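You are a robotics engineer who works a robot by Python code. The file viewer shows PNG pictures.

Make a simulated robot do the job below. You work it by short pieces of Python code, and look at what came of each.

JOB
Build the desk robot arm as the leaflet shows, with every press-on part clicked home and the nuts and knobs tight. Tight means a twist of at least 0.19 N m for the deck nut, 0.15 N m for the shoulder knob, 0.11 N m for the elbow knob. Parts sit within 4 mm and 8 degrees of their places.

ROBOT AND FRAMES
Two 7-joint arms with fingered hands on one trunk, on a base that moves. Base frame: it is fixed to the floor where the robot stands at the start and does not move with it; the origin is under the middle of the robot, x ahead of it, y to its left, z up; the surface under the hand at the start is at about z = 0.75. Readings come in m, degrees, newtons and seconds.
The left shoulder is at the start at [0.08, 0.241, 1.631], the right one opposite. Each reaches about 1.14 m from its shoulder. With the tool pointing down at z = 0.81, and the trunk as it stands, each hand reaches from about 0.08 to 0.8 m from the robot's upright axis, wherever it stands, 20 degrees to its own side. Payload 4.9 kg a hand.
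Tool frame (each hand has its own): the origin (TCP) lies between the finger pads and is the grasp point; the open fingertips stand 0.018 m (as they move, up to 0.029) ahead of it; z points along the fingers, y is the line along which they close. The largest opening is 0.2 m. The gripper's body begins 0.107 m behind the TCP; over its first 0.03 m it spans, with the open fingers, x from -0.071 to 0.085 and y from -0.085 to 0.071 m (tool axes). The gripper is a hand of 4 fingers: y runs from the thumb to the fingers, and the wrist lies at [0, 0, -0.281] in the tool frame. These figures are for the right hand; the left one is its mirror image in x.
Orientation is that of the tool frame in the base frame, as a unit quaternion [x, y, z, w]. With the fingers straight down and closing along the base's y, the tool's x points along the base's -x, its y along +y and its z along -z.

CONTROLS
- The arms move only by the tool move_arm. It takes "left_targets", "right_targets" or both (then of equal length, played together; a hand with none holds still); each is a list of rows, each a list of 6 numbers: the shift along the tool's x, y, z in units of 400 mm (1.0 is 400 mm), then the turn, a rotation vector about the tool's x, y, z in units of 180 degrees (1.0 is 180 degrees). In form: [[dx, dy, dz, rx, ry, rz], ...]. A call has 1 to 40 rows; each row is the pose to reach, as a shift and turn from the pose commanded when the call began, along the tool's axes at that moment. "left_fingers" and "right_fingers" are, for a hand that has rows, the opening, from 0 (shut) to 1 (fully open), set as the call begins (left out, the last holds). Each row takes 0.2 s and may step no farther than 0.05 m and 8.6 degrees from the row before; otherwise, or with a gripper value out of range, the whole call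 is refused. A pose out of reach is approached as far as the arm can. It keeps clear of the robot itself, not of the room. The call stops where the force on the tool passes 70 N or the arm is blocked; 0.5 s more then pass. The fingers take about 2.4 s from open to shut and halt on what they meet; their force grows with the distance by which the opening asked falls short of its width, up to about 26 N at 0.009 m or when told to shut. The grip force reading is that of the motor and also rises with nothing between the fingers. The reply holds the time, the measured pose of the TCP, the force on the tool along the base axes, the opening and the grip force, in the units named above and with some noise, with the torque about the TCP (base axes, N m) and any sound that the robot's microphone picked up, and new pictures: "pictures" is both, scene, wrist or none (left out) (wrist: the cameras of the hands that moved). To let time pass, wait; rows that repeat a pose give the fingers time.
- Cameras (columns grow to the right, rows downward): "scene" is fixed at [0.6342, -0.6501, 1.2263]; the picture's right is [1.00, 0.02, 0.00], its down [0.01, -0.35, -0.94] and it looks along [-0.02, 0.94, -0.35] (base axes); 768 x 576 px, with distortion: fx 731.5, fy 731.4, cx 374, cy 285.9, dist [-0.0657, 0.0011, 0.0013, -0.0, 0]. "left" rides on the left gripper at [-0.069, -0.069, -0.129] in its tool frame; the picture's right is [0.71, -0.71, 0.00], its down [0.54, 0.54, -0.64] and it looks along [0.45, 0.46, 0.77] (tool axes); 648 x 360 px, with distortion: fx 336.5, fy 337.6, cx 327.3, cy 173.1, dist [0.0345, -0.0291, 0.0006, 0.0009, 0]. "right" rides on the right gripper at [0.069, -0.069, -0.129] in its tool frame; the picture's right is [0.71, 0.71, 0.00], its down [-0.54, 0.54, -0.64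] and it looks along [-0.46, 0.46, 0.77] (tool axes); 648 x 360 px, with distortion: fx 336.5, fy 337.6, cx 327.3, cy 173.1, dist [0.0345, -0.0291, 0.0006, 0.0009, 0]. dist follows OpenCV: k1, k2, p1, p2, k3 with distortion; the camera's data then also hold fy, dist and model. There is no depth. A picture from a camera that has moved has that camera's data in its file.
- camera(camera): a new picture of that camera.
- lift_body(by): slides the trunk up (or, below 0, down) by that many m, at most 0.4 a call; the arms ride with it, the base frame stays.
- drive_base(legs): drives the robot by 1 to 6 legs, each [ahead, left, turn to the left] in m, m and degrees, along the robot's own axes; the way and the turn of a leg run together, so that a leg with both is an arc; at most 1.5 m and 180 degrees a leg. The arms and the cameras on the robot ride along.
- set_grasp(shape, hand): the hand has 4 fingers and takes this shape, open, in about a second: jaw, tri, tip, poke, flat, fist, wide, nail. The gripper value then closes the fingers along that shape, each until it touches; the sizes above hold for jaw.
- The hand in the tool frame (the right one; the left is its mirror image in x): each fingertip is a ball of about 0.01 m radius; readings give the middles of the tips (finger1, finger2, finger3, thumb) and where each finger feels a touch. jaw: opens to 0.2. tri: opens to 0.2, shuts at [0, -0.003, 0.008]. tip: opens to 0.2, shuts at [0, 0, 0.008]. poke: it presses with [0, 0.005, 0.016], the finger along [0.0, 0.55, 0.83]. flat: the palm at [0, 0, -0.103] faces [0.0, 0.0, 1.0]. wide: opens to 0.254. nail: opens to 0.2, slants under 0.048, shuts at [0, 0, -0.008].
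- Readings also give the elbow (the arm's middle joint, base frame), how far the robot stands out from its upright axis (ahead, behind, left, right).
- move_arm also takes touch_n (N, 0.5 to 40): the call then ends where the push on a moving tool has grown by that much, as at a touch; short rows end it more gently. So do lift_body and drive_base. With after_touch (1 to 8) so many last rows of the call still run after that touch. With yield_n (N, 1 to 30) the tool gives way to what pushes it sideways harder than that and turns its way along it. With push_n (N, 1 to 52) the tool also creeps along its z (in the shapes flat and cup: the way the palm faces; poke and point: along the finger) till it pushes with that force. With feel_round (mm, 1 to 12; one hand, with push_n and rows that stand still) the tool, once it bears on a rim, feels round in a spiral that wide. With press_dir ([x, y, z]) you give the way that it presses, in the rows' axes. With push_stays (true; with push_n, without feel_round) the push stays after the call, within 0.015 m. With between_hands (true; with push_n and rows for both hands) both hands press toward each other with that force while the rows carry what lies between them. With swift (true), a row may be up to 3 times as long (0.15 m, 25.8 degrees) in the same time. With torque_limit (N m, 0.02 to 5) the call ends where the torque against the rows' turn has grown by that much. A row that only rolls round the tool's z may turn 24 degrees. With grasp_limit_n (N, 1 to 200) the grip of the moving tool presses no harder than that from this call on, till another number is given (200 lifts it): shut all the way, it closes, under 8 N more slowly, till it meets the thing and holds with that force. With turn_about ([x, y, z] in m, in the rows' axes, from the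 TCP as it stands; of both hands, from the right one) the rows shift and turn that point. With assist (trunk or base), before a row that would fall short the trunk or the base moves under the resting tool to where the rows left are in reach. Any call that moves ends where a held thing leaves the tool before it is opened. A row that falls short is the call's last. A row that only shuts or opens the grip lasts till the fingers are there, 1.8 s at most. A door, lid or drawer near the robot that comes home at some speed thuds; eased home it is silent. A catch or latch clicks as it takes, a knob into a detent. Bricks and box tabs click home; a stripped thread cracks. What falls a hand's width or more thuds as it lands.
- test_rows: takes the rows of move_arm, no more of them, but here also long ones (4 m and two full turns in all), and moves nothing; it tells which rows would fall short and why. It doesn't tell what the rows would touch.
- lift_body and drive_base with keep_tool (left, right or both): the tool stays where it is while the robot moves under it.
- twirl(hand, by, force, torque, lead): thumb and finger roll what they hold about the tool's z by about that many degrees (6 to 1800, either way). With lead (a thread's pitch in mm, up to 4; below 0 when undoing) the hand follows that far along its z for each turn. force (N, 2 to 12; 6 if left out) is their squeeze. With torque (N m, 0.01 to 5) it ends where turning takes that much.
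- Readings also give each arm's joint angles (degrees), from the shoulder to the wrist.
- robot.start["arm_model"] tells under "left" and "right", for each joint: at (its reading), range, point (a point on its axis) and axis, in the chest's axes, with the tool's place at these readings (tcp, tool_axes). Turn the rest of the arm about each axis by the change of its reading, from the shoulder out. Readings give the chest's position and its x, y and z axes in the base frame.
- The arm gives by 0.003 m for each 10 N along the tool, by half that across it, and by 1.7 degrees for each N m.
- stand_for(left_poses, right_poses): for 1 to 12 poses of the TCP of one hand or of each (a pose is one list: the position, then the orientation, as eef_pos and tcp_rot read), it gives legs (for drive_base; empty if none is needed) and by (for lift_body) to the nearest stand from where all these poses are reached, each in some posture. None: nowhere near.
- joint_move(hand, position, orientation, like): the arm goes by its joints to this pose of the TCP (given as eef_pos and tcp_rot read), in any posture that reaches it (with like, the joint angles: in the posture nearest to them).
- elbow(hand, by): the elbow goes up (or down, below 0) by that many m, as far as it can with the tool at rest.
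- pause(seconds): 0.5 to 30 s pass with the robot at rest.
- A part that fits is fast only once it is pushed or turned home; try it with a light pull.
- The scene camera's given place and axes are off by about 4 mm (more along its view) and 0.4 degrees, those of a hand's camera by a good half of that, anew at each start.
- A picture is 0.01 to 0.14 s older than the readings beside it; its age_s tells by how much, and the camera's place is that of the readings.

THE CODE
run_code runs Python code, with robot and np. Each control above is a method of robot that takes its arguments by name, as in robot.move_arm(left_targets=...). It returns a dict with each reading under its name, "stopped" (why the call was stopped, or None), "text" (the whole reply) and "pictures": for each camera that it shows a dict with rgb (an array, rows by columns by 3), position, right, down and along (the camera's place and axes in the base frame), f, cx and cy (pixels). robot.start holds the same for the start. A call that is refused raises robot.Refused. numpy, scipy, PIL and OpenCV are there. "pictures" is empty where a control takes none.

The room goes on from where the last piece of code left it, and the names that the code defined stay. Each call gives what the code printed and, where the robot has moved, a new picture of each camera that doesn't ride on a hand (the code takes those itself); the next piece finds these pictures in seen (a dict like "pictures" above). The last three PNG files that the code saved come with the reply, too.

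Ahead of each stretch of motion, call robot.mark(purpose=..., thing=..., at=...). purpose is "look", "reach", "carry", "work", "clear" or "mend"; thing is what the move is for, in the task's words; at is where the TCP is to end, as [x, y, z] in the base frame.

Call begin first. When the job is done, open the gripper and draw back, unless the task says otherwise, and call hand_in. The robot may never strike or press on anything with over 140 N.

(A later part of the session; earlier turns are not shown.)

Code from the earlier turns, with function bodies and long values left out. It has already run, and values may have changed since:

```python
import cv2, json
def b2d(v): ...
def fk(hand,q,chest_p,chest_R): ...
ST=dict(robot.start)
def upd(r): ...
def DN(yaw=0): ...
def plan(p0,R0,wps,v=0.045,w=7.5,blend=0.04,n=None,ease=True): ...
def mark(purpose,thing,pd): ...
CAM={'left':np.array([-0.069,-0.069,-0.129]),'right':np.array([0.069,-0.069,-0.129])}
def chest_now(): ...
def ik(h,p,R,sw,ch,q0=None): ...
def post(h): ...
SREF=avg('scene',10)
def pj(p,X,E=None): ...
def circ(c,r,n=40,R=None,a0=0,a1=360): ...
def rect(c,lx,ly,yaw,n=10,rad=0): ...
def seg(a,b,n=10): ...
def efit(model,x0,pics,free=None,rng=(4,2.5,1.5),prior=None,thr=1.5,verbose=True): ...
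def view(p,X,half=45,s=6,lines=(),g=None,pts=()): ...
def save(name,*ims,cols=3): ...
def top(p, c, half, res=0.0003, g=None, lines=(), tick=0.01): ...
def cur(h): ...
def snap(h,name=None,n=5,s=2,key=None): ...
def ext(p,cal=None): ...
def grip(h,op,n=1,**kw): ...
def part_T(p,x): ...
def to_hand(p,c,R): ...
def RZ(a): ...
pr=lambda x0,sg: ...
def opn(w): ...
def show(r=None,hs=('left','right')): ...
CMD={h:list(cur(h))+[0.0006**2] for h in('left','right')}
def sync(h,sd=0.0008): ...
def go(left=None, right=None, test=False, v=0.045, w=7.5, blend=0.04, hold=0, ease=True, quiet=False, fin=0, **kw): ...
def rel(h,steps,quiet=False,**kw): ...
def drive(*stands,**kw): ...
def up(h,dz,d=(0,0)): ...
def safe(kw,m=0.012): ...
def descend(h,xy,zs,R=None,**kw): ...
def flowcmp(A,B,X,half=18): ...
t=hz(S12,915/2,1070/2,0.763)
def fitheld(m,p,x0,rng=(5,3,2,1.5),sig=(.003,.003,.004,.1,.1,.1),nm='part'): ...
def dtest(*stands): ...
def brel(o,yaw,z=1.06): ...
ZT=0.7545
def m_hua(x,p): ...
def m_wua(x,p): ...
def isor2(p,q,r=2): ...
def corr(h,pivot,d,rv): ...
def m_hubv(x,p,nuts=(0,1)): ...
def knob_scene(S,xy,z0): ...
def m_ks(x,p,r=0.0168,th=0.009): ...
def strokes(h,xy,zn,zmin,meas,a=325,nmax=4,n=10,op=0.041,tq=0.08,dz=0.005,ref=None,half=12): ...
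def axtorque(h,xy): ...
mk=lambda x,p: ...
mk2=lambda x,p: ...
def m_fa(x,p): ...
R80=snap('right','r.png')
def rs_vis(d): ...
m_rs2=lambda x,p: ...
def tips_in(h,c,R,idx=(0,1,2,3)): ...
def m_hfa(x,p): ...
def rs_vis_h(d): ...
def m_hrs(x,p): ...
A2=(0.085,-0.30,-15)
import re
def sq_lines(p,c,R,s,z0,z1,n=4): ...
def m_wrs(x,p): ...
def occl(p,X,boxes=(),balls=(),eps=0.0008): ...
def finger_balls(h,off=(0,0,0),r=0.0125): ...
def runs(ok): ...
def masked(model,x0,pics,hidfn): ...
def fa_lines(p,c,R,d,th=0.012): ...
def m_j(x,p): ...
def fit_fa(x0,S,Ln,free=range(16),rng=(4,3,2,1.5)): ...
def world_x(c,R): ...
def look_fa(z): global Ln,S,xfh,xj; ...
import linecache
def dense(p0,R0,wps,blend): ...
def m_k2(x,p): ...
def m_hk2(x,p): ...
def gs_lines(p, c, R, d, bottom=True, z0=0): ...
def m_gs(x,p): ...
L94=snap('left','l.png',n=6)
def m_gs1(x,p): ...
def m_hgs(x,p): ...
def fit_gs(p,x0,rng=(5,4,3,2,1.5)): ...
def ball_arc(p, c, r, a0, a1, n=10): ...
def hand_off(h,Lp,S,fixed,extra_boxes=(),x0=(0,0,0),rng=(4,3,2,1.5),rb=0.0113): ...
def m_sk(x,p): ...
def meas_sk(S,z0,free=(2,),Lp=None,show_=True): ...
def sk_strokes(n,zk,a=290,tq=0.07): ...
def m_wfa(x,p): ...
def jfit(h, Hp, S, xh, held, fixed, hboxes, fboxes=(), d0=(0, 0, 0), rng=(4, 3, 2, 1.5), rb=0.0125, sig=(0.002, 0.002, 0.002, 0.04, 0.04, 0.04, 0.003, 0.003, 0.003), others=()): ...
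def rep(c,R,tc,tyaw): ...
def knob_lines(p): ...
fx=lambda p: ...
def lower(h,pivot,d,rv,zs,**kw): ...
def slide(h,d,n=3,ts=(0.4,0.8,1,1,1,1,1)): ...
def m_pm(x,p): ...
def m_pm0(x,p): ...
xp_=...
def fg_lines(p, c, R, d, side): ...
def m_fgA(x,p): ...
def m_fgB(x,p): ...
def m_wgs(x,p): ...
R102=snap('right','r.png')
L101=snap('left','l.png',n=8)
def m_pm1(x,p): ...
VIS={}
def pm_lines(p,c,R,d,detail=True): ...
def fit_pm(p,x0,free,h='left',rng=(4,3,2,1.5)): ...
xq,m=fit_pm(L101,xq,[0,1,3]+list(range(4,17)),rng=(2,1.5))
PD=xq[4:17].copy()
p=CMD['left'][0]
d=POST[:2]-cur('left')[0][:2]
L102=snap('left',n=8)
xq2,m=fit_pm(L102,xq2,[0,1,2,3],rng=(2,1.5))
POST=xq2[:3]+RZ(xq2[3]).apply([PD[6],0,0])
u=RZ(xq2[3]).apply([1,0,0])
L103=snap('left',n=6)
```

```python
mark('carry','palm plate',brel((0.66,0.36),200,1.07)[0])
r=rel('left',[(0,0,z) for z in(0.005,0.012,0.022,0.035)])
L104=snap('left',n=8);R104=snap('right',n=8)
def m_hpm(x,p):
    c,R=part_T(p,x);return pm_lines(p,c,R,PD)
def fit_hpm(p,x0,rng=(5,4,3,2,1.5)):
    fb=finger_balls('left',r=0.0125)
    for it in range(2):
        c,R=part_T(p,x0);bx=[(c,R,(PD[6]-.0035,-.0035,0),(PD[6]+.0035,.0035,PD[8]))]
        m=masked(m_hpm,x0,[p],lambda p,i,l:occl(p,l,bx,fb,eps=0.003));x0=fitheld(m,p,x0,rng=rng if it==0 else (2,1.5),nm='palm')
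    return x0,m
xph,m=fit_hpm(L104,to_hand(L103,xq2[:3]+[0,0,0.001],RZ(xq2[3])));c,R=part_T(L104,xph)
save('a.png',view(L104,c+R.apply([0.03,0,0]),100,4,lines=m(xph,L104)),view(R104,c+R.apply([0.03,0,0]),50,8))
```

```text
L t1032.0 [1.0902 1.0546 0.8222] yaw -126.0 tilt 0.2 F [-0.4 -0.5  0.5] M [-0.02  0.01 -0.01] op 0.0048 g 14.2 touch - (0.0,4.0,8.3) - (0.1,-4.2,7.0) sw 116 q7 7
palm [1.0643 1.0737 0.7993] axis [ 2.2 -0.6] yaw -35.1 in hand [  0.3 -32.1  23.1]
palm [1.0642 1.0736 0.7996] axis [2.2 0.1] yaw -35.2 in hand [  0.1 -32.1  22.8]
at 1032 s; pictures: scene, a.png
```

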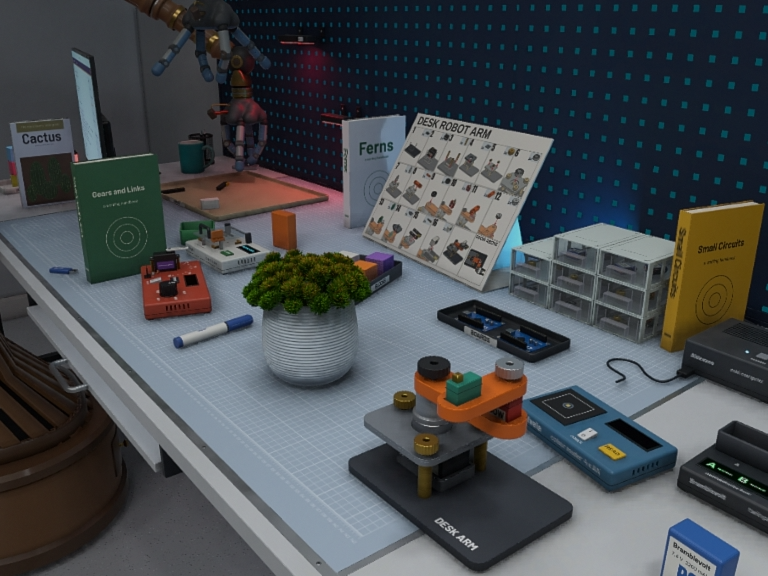

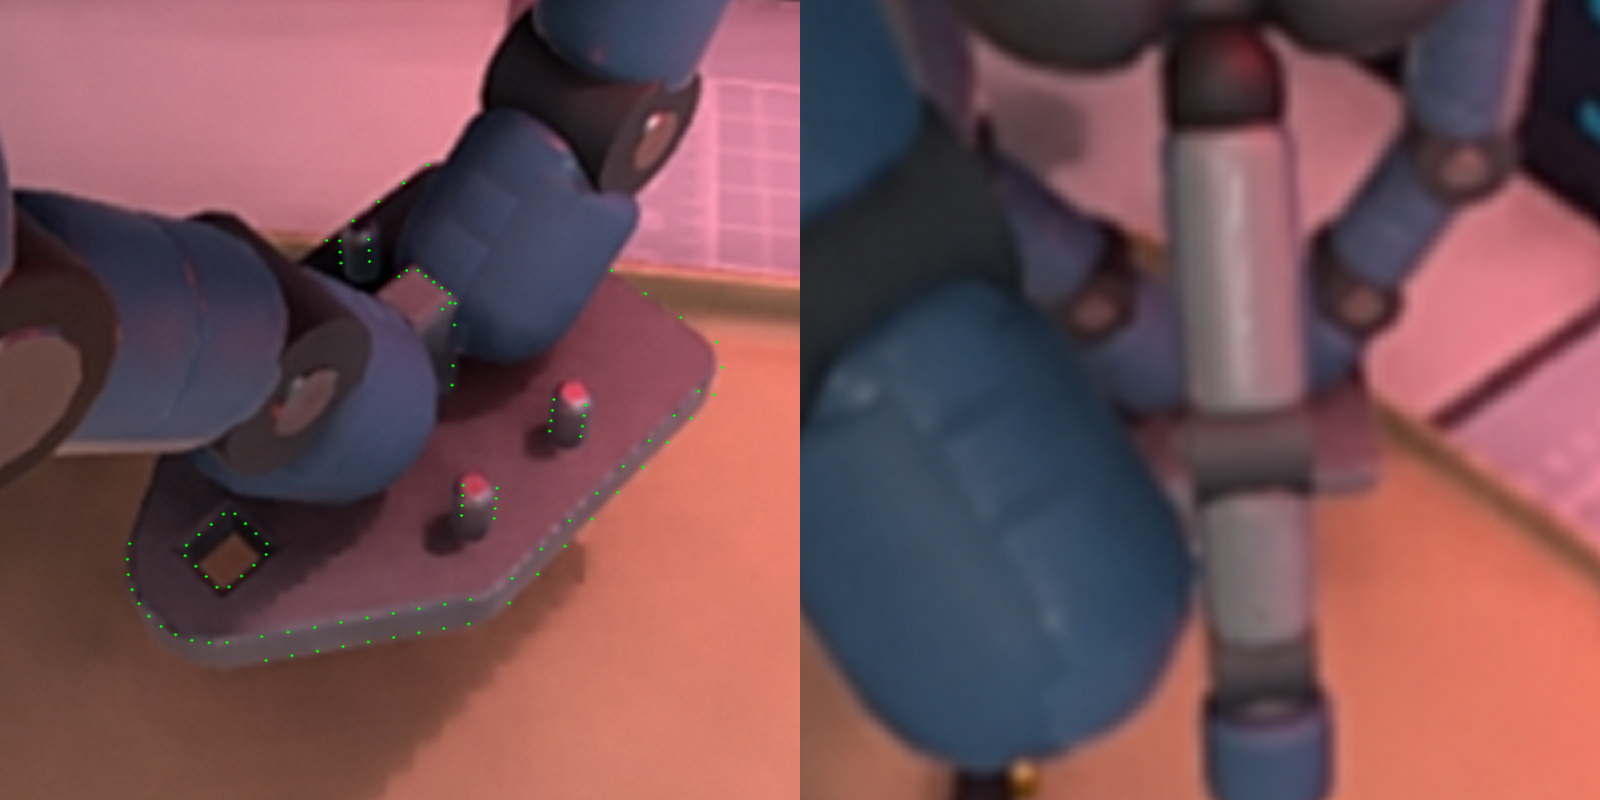

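```python
FG=np.array([0.006,0.069,0.012,0.010,0.0175,0.0028,0.022,0.003])
def m_fg(side): return lambda x,p:fg_lines(p,np.array(x[:3]),RZ(x[3]),x[4:12],side)
xb=efit(m_fg(1),np.r_[0.8195,1.0505,ZT+0.010,-1.5,FG],[R104],free=[0,1,3],rng=(3,2,1.5))
FBp=xb[:3]+RZ(xb[3]).apply([0.031,0,0]);print(FBp)
save('b.png',view(R104,FBp,45,7,lines=m_fg(1)(xb,R104)))
mark('reach','black gripper finger',[FBp[0],FBp[1],0.775])
pL=brel((0.65,0.37),205,1.07);print(pL[0])
kw=dict(left=[up('left',0.1,(-0.02,0.01)),(np.array([1.0,1.18,1.05]),DN(215)),pL],right=[(CMD['right'][0]+[0,0.02,-0.02],DN(1)),(np.array([FBp[0]+0.015,FBp[1]-0.07,0.93]),DN(xb[3])),(np.array([FBp[0],FBp[1],0.83]),DN(xb[3]))])
safe(kw)
```

```text
fit [ 0.8184  1.0499  0.7645 -3.4252  0.006   0.069   0.012   0.01    0.0175  0.0028  0.022   0.003 ] n 79/81 med 0.27 px
[0.8493 1.048  0.7645]
[0.9512 1.2705 1.07  ]
 check left ('bar2', 0.052) monitor 0.156 ikerr 0.00 q [  58  104 -113  105   98  -64  -19]
 check right ('monitor', 0.023) monitor 0.023 ikerr 0.00 q [  -3   85 -127   84   87  -52    0]
11 every row is in reach
at 1032 s; pictures: scene, b.png
```

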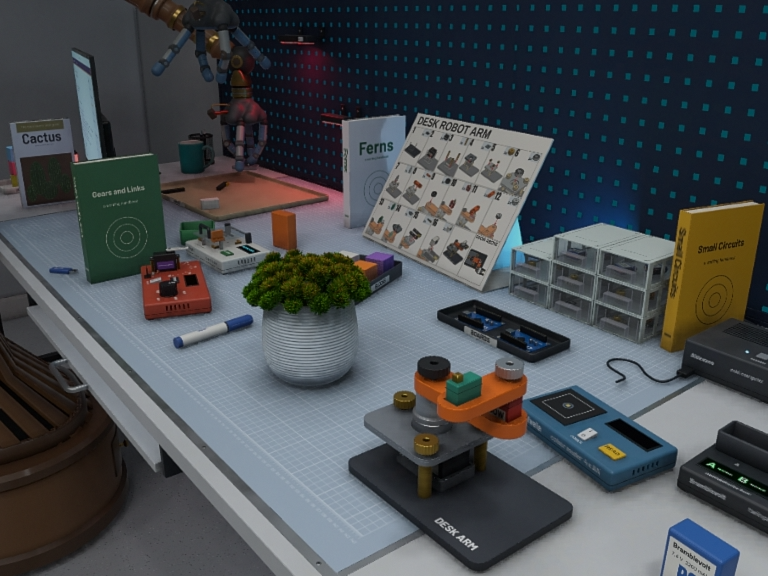

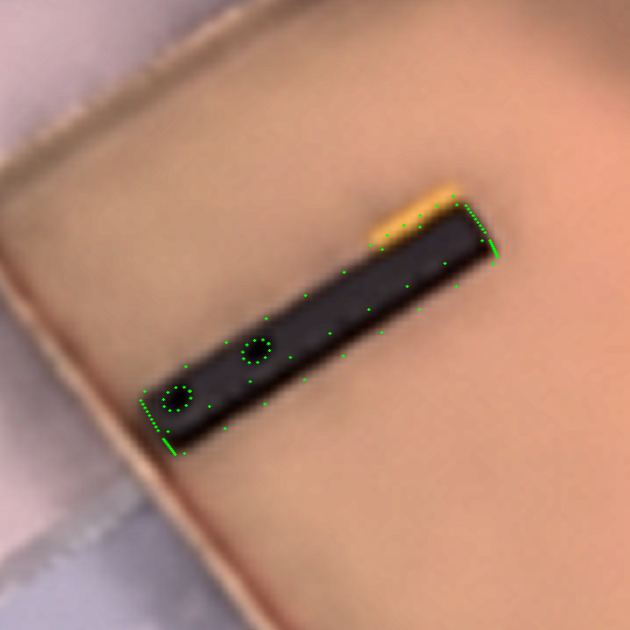

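```python
def armsph(h,q,ch):
    pts,Rt=fk(h,q,*ch);S_=[]
    for a,b,r in((pts[1],pts[3],.062),(pts[3],pts[5],.055),(pts[5],pts[7]-Rt[:,2]*.19,.048)):
        for t_ in np.linspace(0,1,9): S_.append(np.r_[a+(b-a)*t_,r])
    V=[((.045,0,-.125),.028),((-.045,0,-.125),.028),((0,.045,-.125),.028),((0,-.045,-.125),.028),(CAM[h],.022),((0,0,0.02),.045)]
    for t_ in ST[h+'_fingertips']:
        t_=np.array(t_);u=t_*[1,1,0]/np.hypot(t_[0],t_[1]);V+=[(t_,.013),(u*(0.04+0.55*np.hypot(t_[0],t_[1]))+[0,0,-.05],.015)]
    return np.array(S_+[np.r_[pts[7]+Rt@np.array(v),r] for v,r in V])
def both_gap(kw,**pk):
    n=max(len(plan(*CMD[h][:2],x,**pk)) for h,x in kw.items());ch=chest_now();Q={h:np.array(ST[h+'_joint angles']) for h in CMD};sw={h:post(h)[0] for h in CMD}
    PL={h:plan(*CMD[h][:2],kw[h],n=n,**pk) if h in kw else [CMD[h][:2]]*n for h in CMD};out=[]
    for i in range(n):
        A={}
        for h in CMD: Q[h],e=ik(h,*PL[h][i],sw[h],ch,Q[h]);A[h]=armsph(h,Q[h],ch)
        out.append((np.linalg.norm(A['left'][:,None,:3]-A['right'][None,:,:3],axis=2)-A['left'][:,None,3]-A['right'][None,:,3]).min())
    return np.round(out,3)
print(both_gap(kw))
idle=[circ((0.703,1.057,0.78),0.012,16),circ((0.72,1.056,0.765),0.012,16)]
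save('a.png',top(R102,(0.74,1.1,0.78),0.1,0.0003,lines=idle),top(L94,(0.72,1.08,0.78),0.1,0.0003,lines=idle),top(R80,(0.70,1.02,0.76),0.1,0.0003,lines=idle))
```

```text
[0.18  0.161 0.117 0.092 0.079 0.059 0.048 0.053 0.085 0.102 0.108]
at 1032 s; pictures: a.png
```

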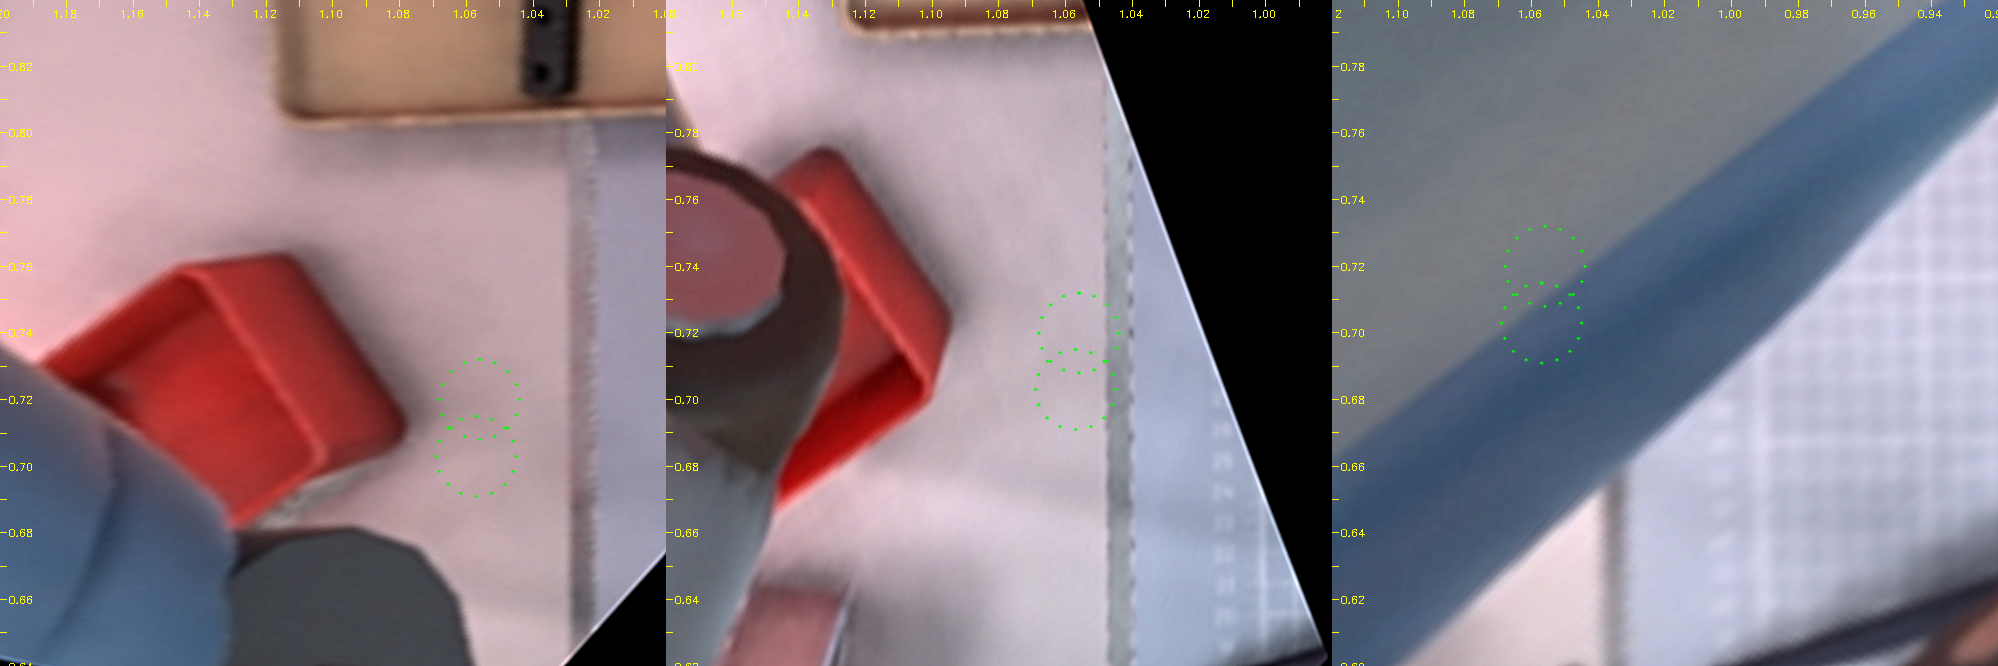

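```python
kw['right']=[(np.array([0.868,0.93,0.965]),DN(xb[3]+1))]
print(both_gap(kw));safe(kw);r=go(**kw,right_fingers=opn(0.03))
kw=dict(right=[(np.array([FBp[0]+0.004,FBp[1]-0.015,0.875]),DN(xb[3])),(np.array([FBp[0],FBp[1],0.825]),DN(xb[3]))]);safe(kw);r=go(**kw,fin=1)
R105=snap('right',n=8);L105=snap('left',n=6);xph,m=fit_hpm(L105,xph)
def fit_fg(p,x0,side,free,h,rng=(4,3,2,1.5)):
    fb=finger_balls(h,r=0.012);m=masked(m_fg(side),x0,[p],lambda p,i,l:occl(p,l,(),fb));return efit(m,x0,[p],free=free,rng=rng,prior=pr(x0,[.004]*3+[3]+[.0007]*8)),m
xb1,m=fit_fg(R105,xb,1,[0,1,3],'right');xb1,m=fit_fg(R105,xb1,1,[0,1,3,4,5,6,7,8,9,11],'right',rng=(2,1.5))
FBp=xb1[:3]+RZ(xb1[3]).apply([0.031,0,0]);print(FBp,cur('right')[0])
save('a.png',view(R105,FBp,90,5,lines=m(xb1,R105)))
```

```text
[0.184 0.181 0.152 0.137 0.134 0.128 0.131 0.148 0.178 0.198 0.207]
 check left ('bar2', 0.052) monitor 0.156 ikerr 0.00 q [  58  104 -113  105   98  -64  -19]
 check right ('monitor', 0.066) monitor 0.066 ikerr 0.00 q [  15   97 -121  103   90  -58   -5]
11 every row is in reach
L t1035.3 [0.9542 1.2723 1.0687] yaw -154.8 tilt 0.4 F [ 0.  -0.9 -1.2] M [-0.    0.01  0.03] op 0.0048 g 14.4 touch - (-0.2,4.3,8.0) - (-0.4,-3.3,7.1) sw 122 q7 -19
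R t1035.3 [0.8682 0.9272 0.9662] yaw -2.1 tilt 0.4 F [-0.1  0.3  0.6] M [0.01 0.01 0.03] op 0.0301 g 0.2  sw 114 q7 -6
   err [[3.0, 1.8, -1.3], [0.2, -2.8, 1.2]]
 check right ('monitor', 0.023) monitor 0.023 ikerr 0.00 q [  -2   82 -126   83   85  -54   -1]
7 every row is in reach
R t1037.4 [0.849  1.0459 0.8254] yaw -3.2 tilt 0.2 F [ 0.1 -0.2 -0.2] M [-0.02 -0.05  0.01] op 0.0301 g 0.1  sw 110 q7 -0
   err [[-0.3, -2.1, 0.4]]
palm [0.9409 1.3015 1.0451] axis [ 1.3 -0.7] yaw -64.1 in hand [  0.5 -31.9  23.8]
palm [0.9409 1.3015 1.0451] axis [ 1.2 -0.8] yaw -64.1 in hand [  0.5 -31.9  23.8]
fit [ 0.8173  1.0505  0.7645 -4.8579  0.006   0.069   0.012   0.01    0.0175  0.0028  0.022   0.003 ] n 58/71 med 0.30 px
fit [ 0.8174  1.05    0.7645 -1.9304  0.0063  0.069   0.0117  0.009   0.0177  0.0032  0.022   0.0008] n 60/67 med 0.14 px
[0.8484 1.049  0.7645] [0.849  1.0459 0.8254]
at 1037 s; pictures: scene, a.png
```

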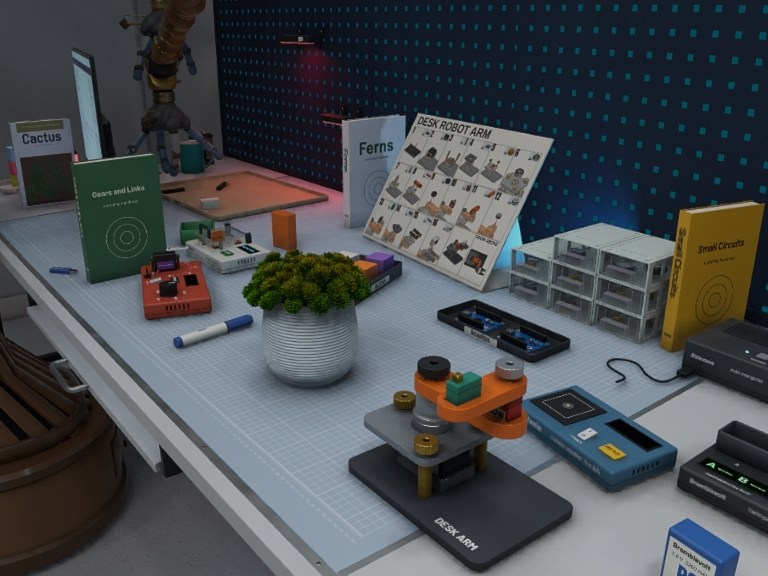

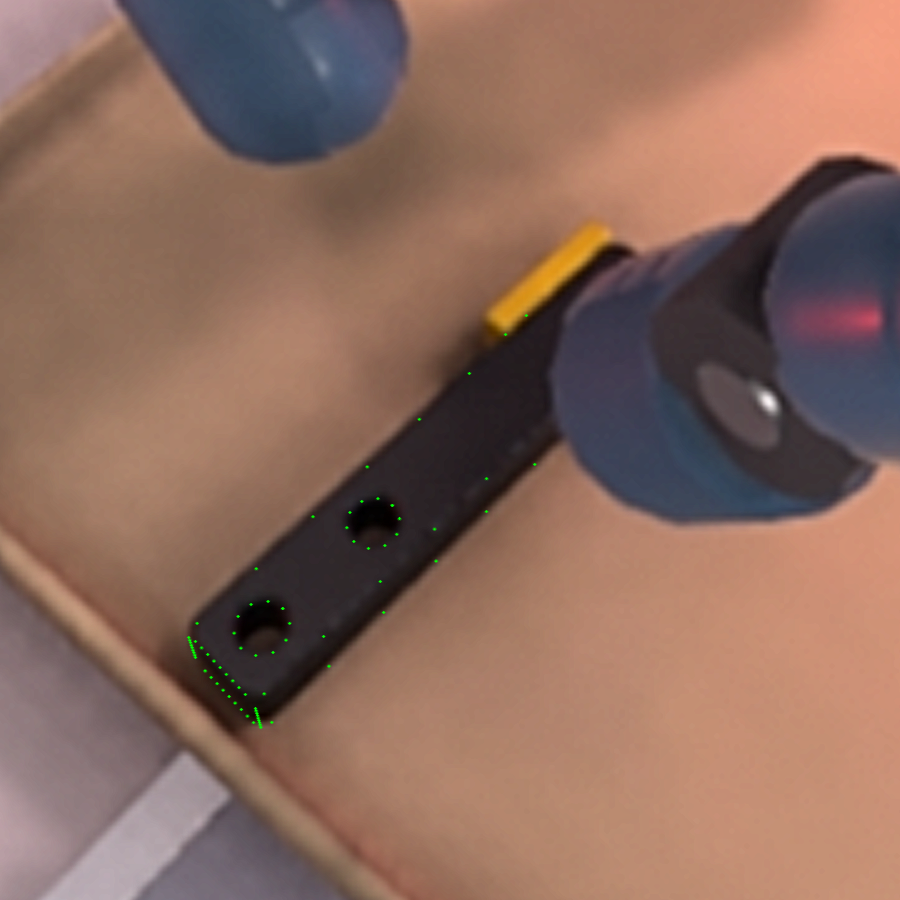

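```python
allsrc={k:''.join(linecache.getlines(k)) for k in list(linecache.cache) if k.startswith('code')}
for k in sorted(allsrc,key=lambda s:int(s[4:])):
    n=int(k[4:])
    if 128<=n<=136 or 176<=n<=185 or 227<=n<=239 or 261<=n<=270:
        for l in allsrc[k].split('\n'):
            if re.search(r'mark\(|descend\(|grip\(|drive\(|push\(',l) and not l.startswith('def'): print(k,l[:190])
```

```text
code128 mark('clear','deck nut',wr[-1][0])
code130 mark('reach','deck nut',N3p+[0,0,0.008])
code130 r=drive((0.27,0.94,0))
code132 r=descend('left',c,ramp(0.805,0.779,0.005)+[0.7765,0.775,0.7735,0.7725],touch_n=2.5)
code132 r=grip('left',0.0,grasp_limit_n=9);print(ST['left_fingertips'])
code133 mark('carry','deck nut',wl[-1][0])
code133 mark('reach','deck nut',N2+[0,0,0.008])
code134 r=descend('right',c,ramp(0.805,0.779,0.005)+[0.7765,0.775,0.7735,0.7725],touch_n=2.5)
code134     r=grip('right',0.0,grasp_limit_n=9);print(ST['right_fingertips'])
code135 mark('carry','deck nut',np.r_[STF,0.838])
code135 r=drive(AS)
code176 mark('clear','deck nut',wr[-1][0])
code177 mark('reach','hub',(0.855,0.741,0.802))
code177 r=drive(b)
code180 r=descend('right',c,ramp(0.858,0.812,0.012)+[0.806,0.8025,0.8015],R=DN(16),touch_n=4)
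code180 r=grip('right',0.0,n=1,grasp_limit_n=10);tr('right')
code181 mark('reach','bearing',np.r_[BR[:2],0.775])
code182 r=descend('left',c,ramp(0.805,0.780,0.006)+[0.7775,0.776,0.7748,0.774],touch_n=2.5)
code182 r=grip('left',0.0,n=1,grasp_limit_n=7);tr('left')
code183 safe(dict(left=wl));mark('carry','bearing',np.r_[AX,0.835])
code184 r=drive(AS)
code228 mark('reach','upper arm',(1.107,0.90,0.7745))
code228 r=drive(T1)
code230 r=descend('left',xy,ramp(p[2],0.7735,0.002),touch_n=2.5);tr('left')
code231 r=grip('left',0.0,n=2,grasp_limit_n=200);tr('left')
code231 mark('carry','upper arm',(0.551,-0.417,0.876))
code235 mark('reach','shoulder knob',[*kxy,0.7745])
code236 r=descend('right',xy,[0.798,0.79,0.784,0.780,0.778,0.776,0.7745,0.773],touch_n=3)
code236 r=grip('right',0.0,n=2,grasp_limit_n=10);tr('right')
code236 mark('carry','shoulder knob',(0.551,-0.396,0.89))
code238 mark('carry','upper arm',(0.551,-0.417,0.876))
code238 r=drive(A1)
code262 mark('reach','elbow servo',(0.937,0.74,0.789))
code262 r=drive((0.27,0.86,-8))
code264 r=descend('left',CMD['left'][0][:2],ramp(CMD['left'][0][2],0.7705,0.001),touch_n=2)
code267 mark('carry','elbow servo and forearm',(0.552,-0.488,0.895))
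code269 mark('carry','elbow servo',(0.552,-0.488,0.895))
code269 r=drive(A2)
at 1037 s; pictures: none, as the robot has not moved
```

```python
FG=np.array([0.0061,0.069,0.0118,0.0095,0.0175,0.0031,0.022,0.004]);xb1[4:]=FG
p=CMD['right'][0];d=FBp[:2]-cur('right')[0][:2];print(d,p-cur('right')[0])
r=descend('right',p[:2]+0.7*d,[0.816,0.804,0.793,0.786,0.781,0.778,0.776,0.7745,0.773,0.7715],R=DN(xb1[3]),touch_n=3,right_fingers=opn(0.024))
R106=snap('right',n=8)
xb2,m=fit_fg(R106,xb1,1,[0,1,3],'right',rng=(5,4,3,2,1.5));xb2,m=fit_fg(R106,xb2,1,[0,1,2,3,7],'right',rng=(2,1.5))
print(tips_in('right',xb2[:3],RZ(xb2[3])),ST['left_opening'])
save('a.png',view(R106,FBp,110,4,lines=m(xb2,R106)))
```

```text
[-0.0006  0.0031] [ 0.0001  0.0008 -0.0002]
STOPPED: stopped in row 10 (right hand): the force on the tool changed by as much as was asked; the commanded pose now lies on the row's line, as far along as the tool got
R t1041.0 [0.849  1.049  0.7732] yaw -2.2 tilt 0.1 F [0.4 0.5 0.7] M [-0.02 -0.05 -0.02] op 0.0242 g 0.0 touch - - - (0.0,-23.4,19.5) sw 110 q7 -3
fit [ 0.8173  1.0501  0.7645 -1.27    0.0061  0.069   0.0118  0.0095  0.0175  0.0031  0.022   0.004 ] n 87/95 med 0.31 px
fit [ 0.8173  1.0502  0.7644 -1.2922  0.0061  0.069   0.0118  0.0113  0.0175  0.0031  0.022   0.004 ] n 81/95 med 0.22 px
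[[-108.3    1.6   16.7]
 [  32.2   21.7    0.6]
 [ 177.6   -2.8   21.9]
 [  31.5  -22.2    1.5]] 0.0048
at 1041 s; pictures: scene, a.png
```

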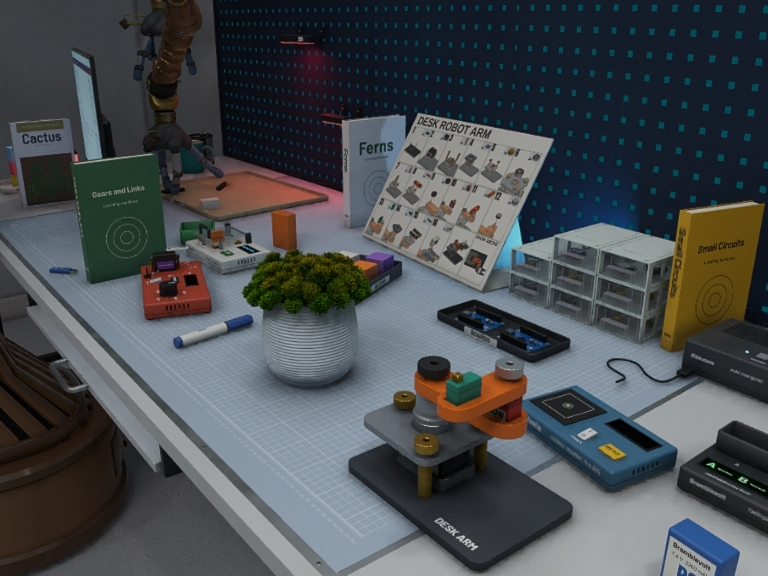

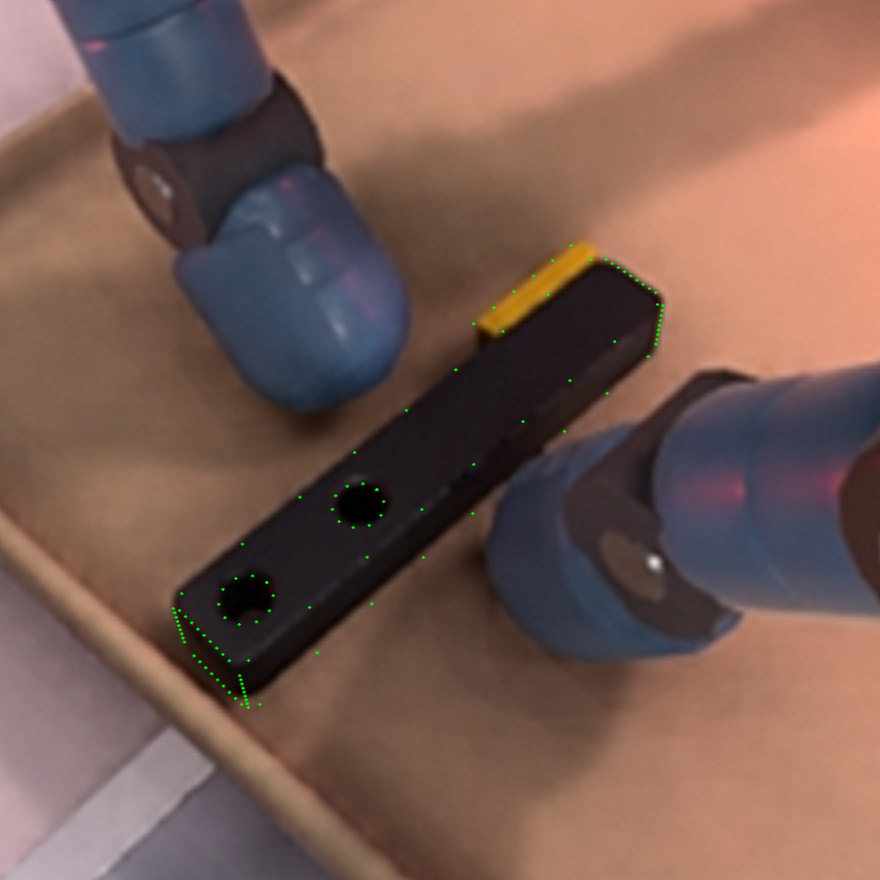

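```python
r=upd(robot.move_arm(right_targets=[[0]*6]*4,right_fingers=0.0,grasp_limit_n=7,push_n=4));show(r,('right',));print(ST['right_fingertips'],ST['left_opening'])
sync('right');CMD['right'][0]=CMD['right'][0]-b2d(ST['right_force'])*[.00015,.00015,.0003]
R107=snap('right',n=6)
save('a.png',view(R107,FBp,110,4))
```

```text
R t1043.1 [0.8494 1.0479 0.7716] yaw -2.2 tilt 0.1 F [-0.2 -0.2  2.9] M [ 0.03 -0.04 -0.01] op 0.0102 g 7.6 touch - (0.5,7.6,10.8) - (0.1,-6.8,9.6) sw 110 q7 -4
[[0.1244, -0.0005, 0.0039], [-0.0003, 0.0143, 0.0083], [-0.1273, -0.0004, 0.001], [0.0005, -0.0122, 0.0081]] 0.0048
at 1043 s; pictures: scene, a.png
```

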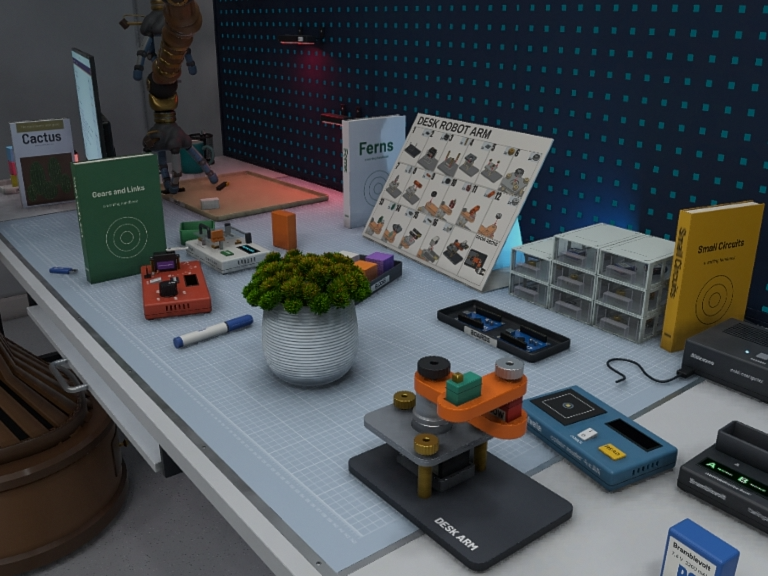

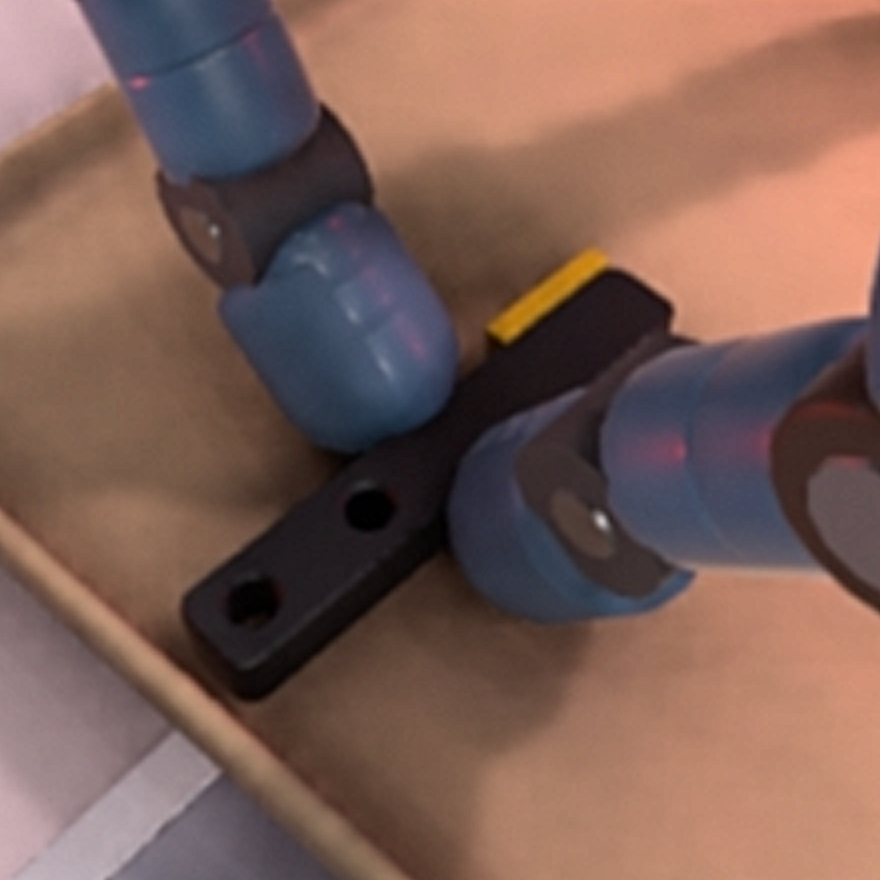

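```python
mark('carry','black gripper finger',brel((0.62,-0.2),-45,1.09)[0])
r=rel('right',[(0,0,z) for z in(0.003,0.006,0.010,0.014)])
FG[3]=0.009
def m_hfg(side): return lambda x,p:fg_lines(p,*part_T(p,x),FG,side)
def fit_hfg(h,p,x0,side,rng=(5,4,3,2,1.5)):
    fb=finger_balls(h,r=0.0125);m=masked(m_hfg(side),x0,[p],lambda p,i,l:occl(p,l,(),fb));return fitheld(m,p,x0,rng=rng,nm='finger',sig=(.002,.002,.003,.1,.1,.1)),m
Ra=snap('right',n=8);xbh,m=fit_hfg('right',Ra,to_hand(R107,xb2[:3]+[0,0,-0.0015],RZ(xb2[3])),1)
r=upd(robot.pause(seconds=3));show(r)
Rb=snap('right',n=8);xbh2,m=fit_hfg('right',Rb,xbh,1);c,R=part_T(Rb,xbh2)
save('a.png',view(Ra,c+R.apply([0.03,0,0]),110,4,lines=m(xbh,Ra)),view(Rb,c+R.apply([0.03,0,0]),110,4,lines=m(xbh2,Rb)))
def imflow(A,B,uv,half=14):
    c=np.round(uv).astype(int);g=lambda p:cv2.cvtColor(p['rgb'],cv2.COLOR_RGB2GRAY).astype('f4')[c[1]-half:c[1]+half,c[0]-half:c[0]+half]
    W=np.eye(2,3,dtype='f4');cc,W=cv2.findTransformECC(g(A),g(B),W,cv2.MOTION_TRANSLATION,(3,100,1e-6),None,3);return W[:,2].round(2),round(cc,3)
print(imflow(Ra,Rb,pj(Ra,c[None])[0],20),imflow(Ra,Rb,pj(Ra,(c+R.apply([0.062,0.004,0]))[None])[0],14))
```

```text
R t1044.3 [0.8506 1.05   0.7852] yaw -2.3 tilt 0.3 F [-0.1  0.5 -0.2] M [ 0.02 -0.   -0.01] op 0.0102 g 6.9 touch - (-0.1,7.0,9.1) - (-0.4,-5.8,8.8) sw 110 q7 -3
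Traceback (most recent call last):
  File "code27", line 57, in efit
    sc=np.where(np.abs(x[free])>3,1,0.001);s_=least_squares(f,x[free],loss='cauchy',f_scale=0.35,x_scale='jac');x[free]=s_.x
                                              ~~~~~~~~~~~~~^^^^^^^^^^^^^^^^^^^^^^^^^^^^^^^^^^^^^^^^^^^^^^^^^^^^
  File "code27", line 55, in f
    r=[((pts(z,p,E)[0]-d[0])*d[1]).sum(1)*d[2] for p,E,d in zip(pics,Es,D)]
         ~~~^^^^^^^
  File "code27", line 38, in pts
    Ls=model(x,p)
  File "code285", line 28, in m
    L=model(x,p);return [L[i][run] for i,run in keep[id(p)]]
                         ~~~~^^^^^
IndexError: index 6 is out of bounds for axis 0 with size 6
at 1044 s; pictures: scene
```

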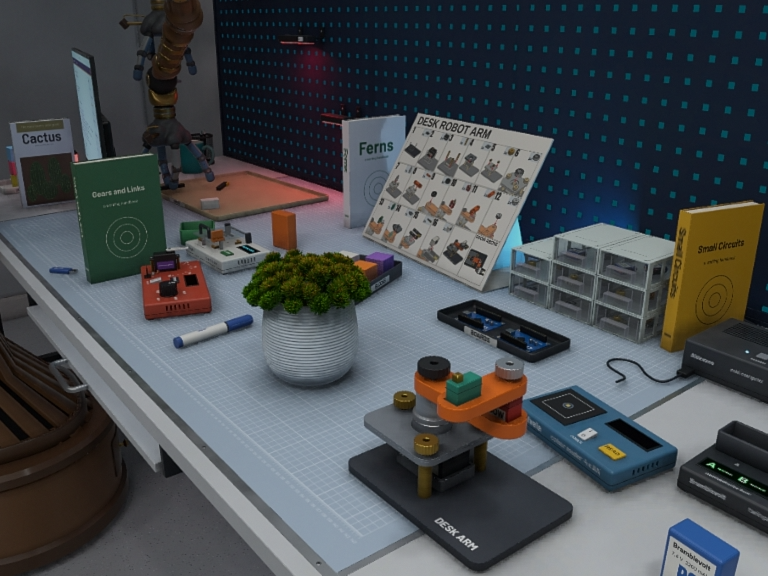

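```python
c,R=part_T(Ra,to_hand(R107,xb2[:3]+[0,0,-0.0015],RZ(xb2[3])))
save('a.png',view(Ra,c+R.apply([0.03,0,0]),110,4,lines=fg_lines(Ra,c,R,FG,1)),view(R107,FBp,110,4))
```

```text
at 1044 s; pictures: a.png
```

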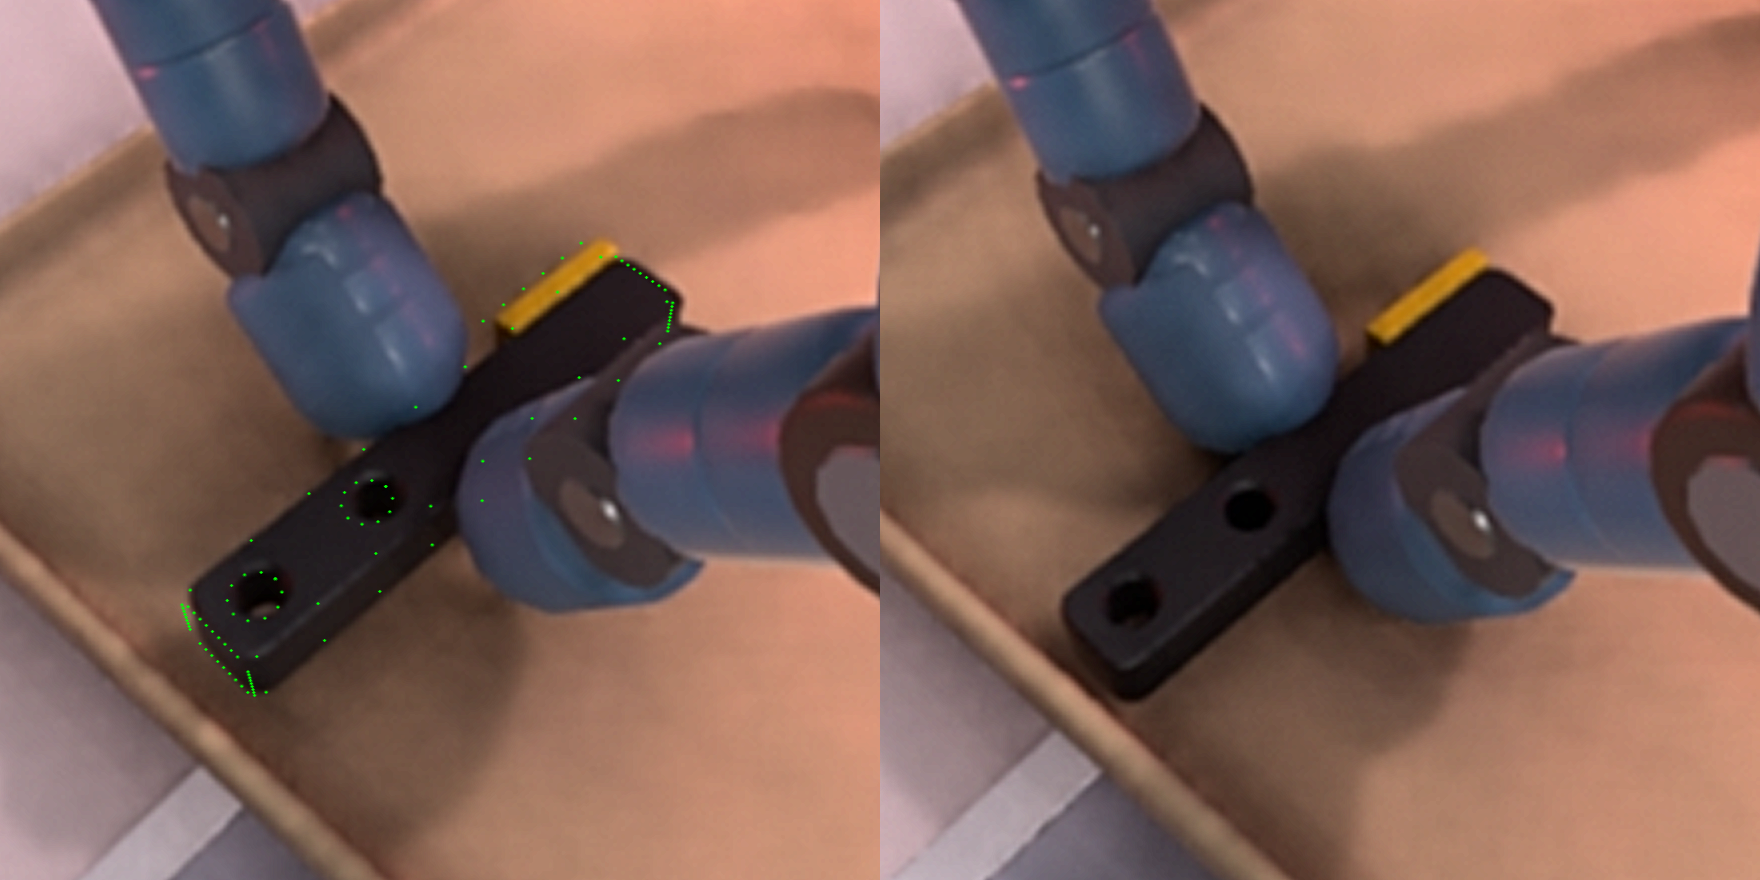

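```python
def box_lines(p,c,R,x0,x1,y0,y1,z0,z1,n=5,m=0.0015,top_=True,bottom=True):
    key=(id(p),p.get('t'),'box',n,round(m*1e4),bottom)
    o=R.inv().apply(ext(p)[1]-c);L=[];C=[(x0,y0),(x1,y0),(x1,y1),(x0,y1)]
    vis=[o[1]<y0,o[0]>x1,o[1]>y1,o[0]<x0]
    if FREEZE[0]: vis=VIS.setdefault(key,vis)
    else: VIS[key]=vis
    def sg(a,b):
        a,b=np.array(a),np.array(b);d=(b-a)/np.linalg.norm(b-a)*m;return seg(a+d,b-d,n)
    for i in range(4):
        a,b=C[i],C[(i+1)%4]
        if top_: L.append(sg((*a,z1),(*b,z1)))
        if vis[i] and bottom: L.append(sg((*a,z0),(*b,z0)))
        if vis[i] or vis[i-1]: L.append(sg((*a,z0),(*a,z1)))
    return L
FREEZE=[False]
def masked(model,x0,pics,hidfn):
    FREEZE[0]=False
    keep={id(p):[(i,run) for i,l in enumerate(model(np.array(x0,float),p)) for run in runs(~hidfn(p,i,l))] for p in pics}
    def m(x,p):
        FREEZE[0]=True
        try: L=model(x,p)
        finally: FREEZE[0]=False
        return [L[i][run] for i,run in keep[id(p)]]
    return m
xbh,m=fit_hfg('right',Ra,to_hand(R107,xb2[:3]+[0,-0.001,-0.0015],RZ(xb2[3])),1,rng=(3,2,1.5))
r=upd(robot.pause(seconds=3));show(r)
Rb=snap('right',n=8);xbh2,m=fit_hfg('right',Rb,xbh,1,rng=(3,2,1.5));c,R=part_T(Rb,xbh2)
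save('a.png',view(Rb,c+R.apply([0.03,0,0]),110,4,lines=m(xbh2,Rb)))
def imflow(A,B,uv,half=14):
    c=np.round(uv).astype(int);g=lambda p:cv2.cvtColor(p['rgb'],cv2.COLOR_RGB2GRAY).astype('f4')[c[1]-half:c[1]+half,c[0]-half:c[0]+half]
    W=np.eye(2,3,dtype='f4');cc,W=cv2.findTransformECC(g(A),g(B),W,cv2.MOTION_TRANSLATION,(3,100,1e-6),None,3);return W[:,2].round(2),round(cc,3)
print(imflow(Ra,Rb,pj(Ra,c[None])[0],20),imflow(Ra,Rb,pj(Ra,(c+R.apply([0.062,0.004,0]))[None])[0],14))
```

```text
finger [0.818  1.0497 0.7809] axis [ 2.  -1.6] yaw -1.1 in hand [32.6 -1.6  4.3]
L t1047.3 [0.9542 1.2723 1.0687] yaw -154.8 tilt 0.4 F [-0.   0.1 -0.5] M [-0.02 -0.03 -0.03] op 0.0048 g 14.2 touch - (0.3,4.2,8.1) - (-0.2,-4.1,7.0) sw 122 q7 -19
R t1047.3 [0.8504 1.0502 0.785 ] yaw -2.3 tilt 0.2 F [ 0.  -0.  -0.1] M [0.03 0.02 0.04] op 0.0102 g 6.9 touch - (-0.3,6.4,9.7) - (-1.0,-6.0,9.2) sw 110 q7 -3
finger [0.8176 1.0497 0.7812] axis [ 2.3 -2.1] yaw -1.1 in hand [32.7 -1.8  3.7]
(array([-0.01,  0.02], dtype=float32), 1.0) (array([ 0.  , -0.02], dtype=float32), 1.0)
at 1047 s; pictures: scene, a.png
```

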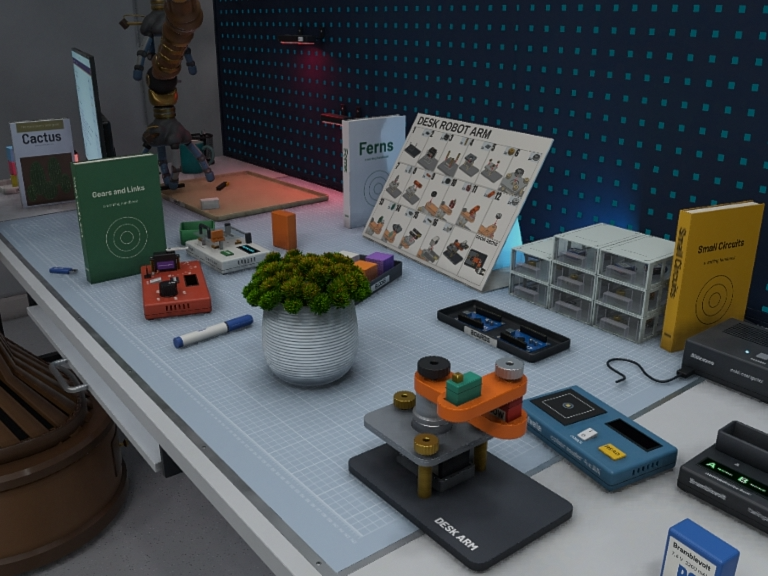

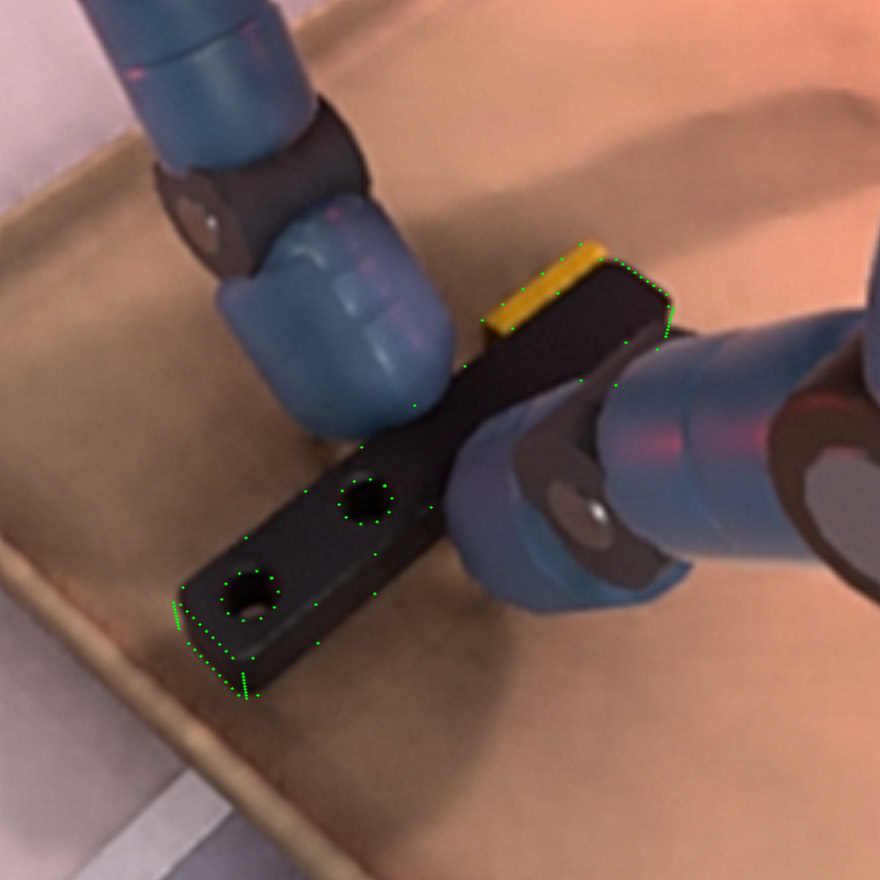

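```python
pR=brel((0.63,-0.27),-2,1.09)
kw=dict(right=[up('right',0.09,(0.015,-0.02)),(np.array([0.875,0.85,1.04]),DN(-2)),pR])
print(both_gap(kw));safe(kw);r=go(**kw)
print(dtest(A2))
mark('carry','palm plate onto the wrist shaft',[0.487,-0.531,0.957])
r=drive(A2)
L106=snap('left',n=8);R108=snap('right',n=8)
xph,m=fit_hpm(L106,xph);print(imflow(Ra,R108,pj(Ra,c[None])[0]+[-4,-4],12))
S=snap('scene',n=10);print(flowcmp(SREF,S,t))
cb,Rb_=part_T(R108,xbh2);cp,Rp=part_T(L106,xph)
save('a.png',view(R108,cb+Rb_.apply([0.03,0,0]),110,4,lines=fg_lines(R108,cb,Rb_,FG,1)),view(L106,cp+Rp.apply([0.03,0,0]),110,4,lines=m(xph,L106)))
```

```text
[0.109 0.119 0.126 0.142 0.169 0.202 0.234 0.266 0.303 0.341 0.358 0.358 0.358 0.358 0.358]
 check right ('monitor', 0.063) monitor 0.063 ikerr 0.00 q [  53  101 -107  112   94  -70  -36]
15 every row is in reach
R t1051.2 [0.8908 0.6322 1.0911] yaw -1.7 tilt 0.1 F [ 0.7 -0.1 -0.3] M [-0.04 -0.02 -0.01] op 0.0102 g 7.0 touch - (0.6,6.7,8.8) - (-0.4,-5.6,8.6) sw 117 q7 -37
   err [[2.5, -1.1, 1.1]]
('ferns', 0.063, 0.211, 'left', np.float64(0.58))
drive clearance ('ferns', 0.062, 0.207)
L t1058.0 [ 0.8031 -0.1253  1.0677] yaw -166.9 tilt 0.4 F [-0.1 -0.   0. ] M [-0.02  0.02  0.01] op 0.0044 g 14.5 touch - (-0.2,3.8,7.3) - (-0.3,-4.0,6.8) sw 122 q7 -20
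R t1058.0 [ 0.6059 -0.7361  1.0907] yaw -13.8 tilt 0.1 F [ 0.7 -0.7  0. ] M [0.   0.02 0.02] op 0.0095 g 7.4 touch - (0.8,7.5,9.5) - (-0.2,-5.9,8.9) sw 117 q7 -37
base [  0.07   -0.306 -16.045] z 1.4354
palm [ 0.7957 -0.0939  1.045 ] axis [ 0.9 -1.2] yaw -76.1 in hand [  0.1 -32.3  22.7]
palm [ 0.7957 -0.0939  1.045 ] axis [ 0.8 -1.3] yaw -76.1 in hand [  0.1 -32.3  22.7]
(array([-1.26, -0.66], dtype=float32), 0.539)
(array([-0.48, -0.45], dtype=float32), 0.939)
at 1058 s; pictures: scene, a.png
```

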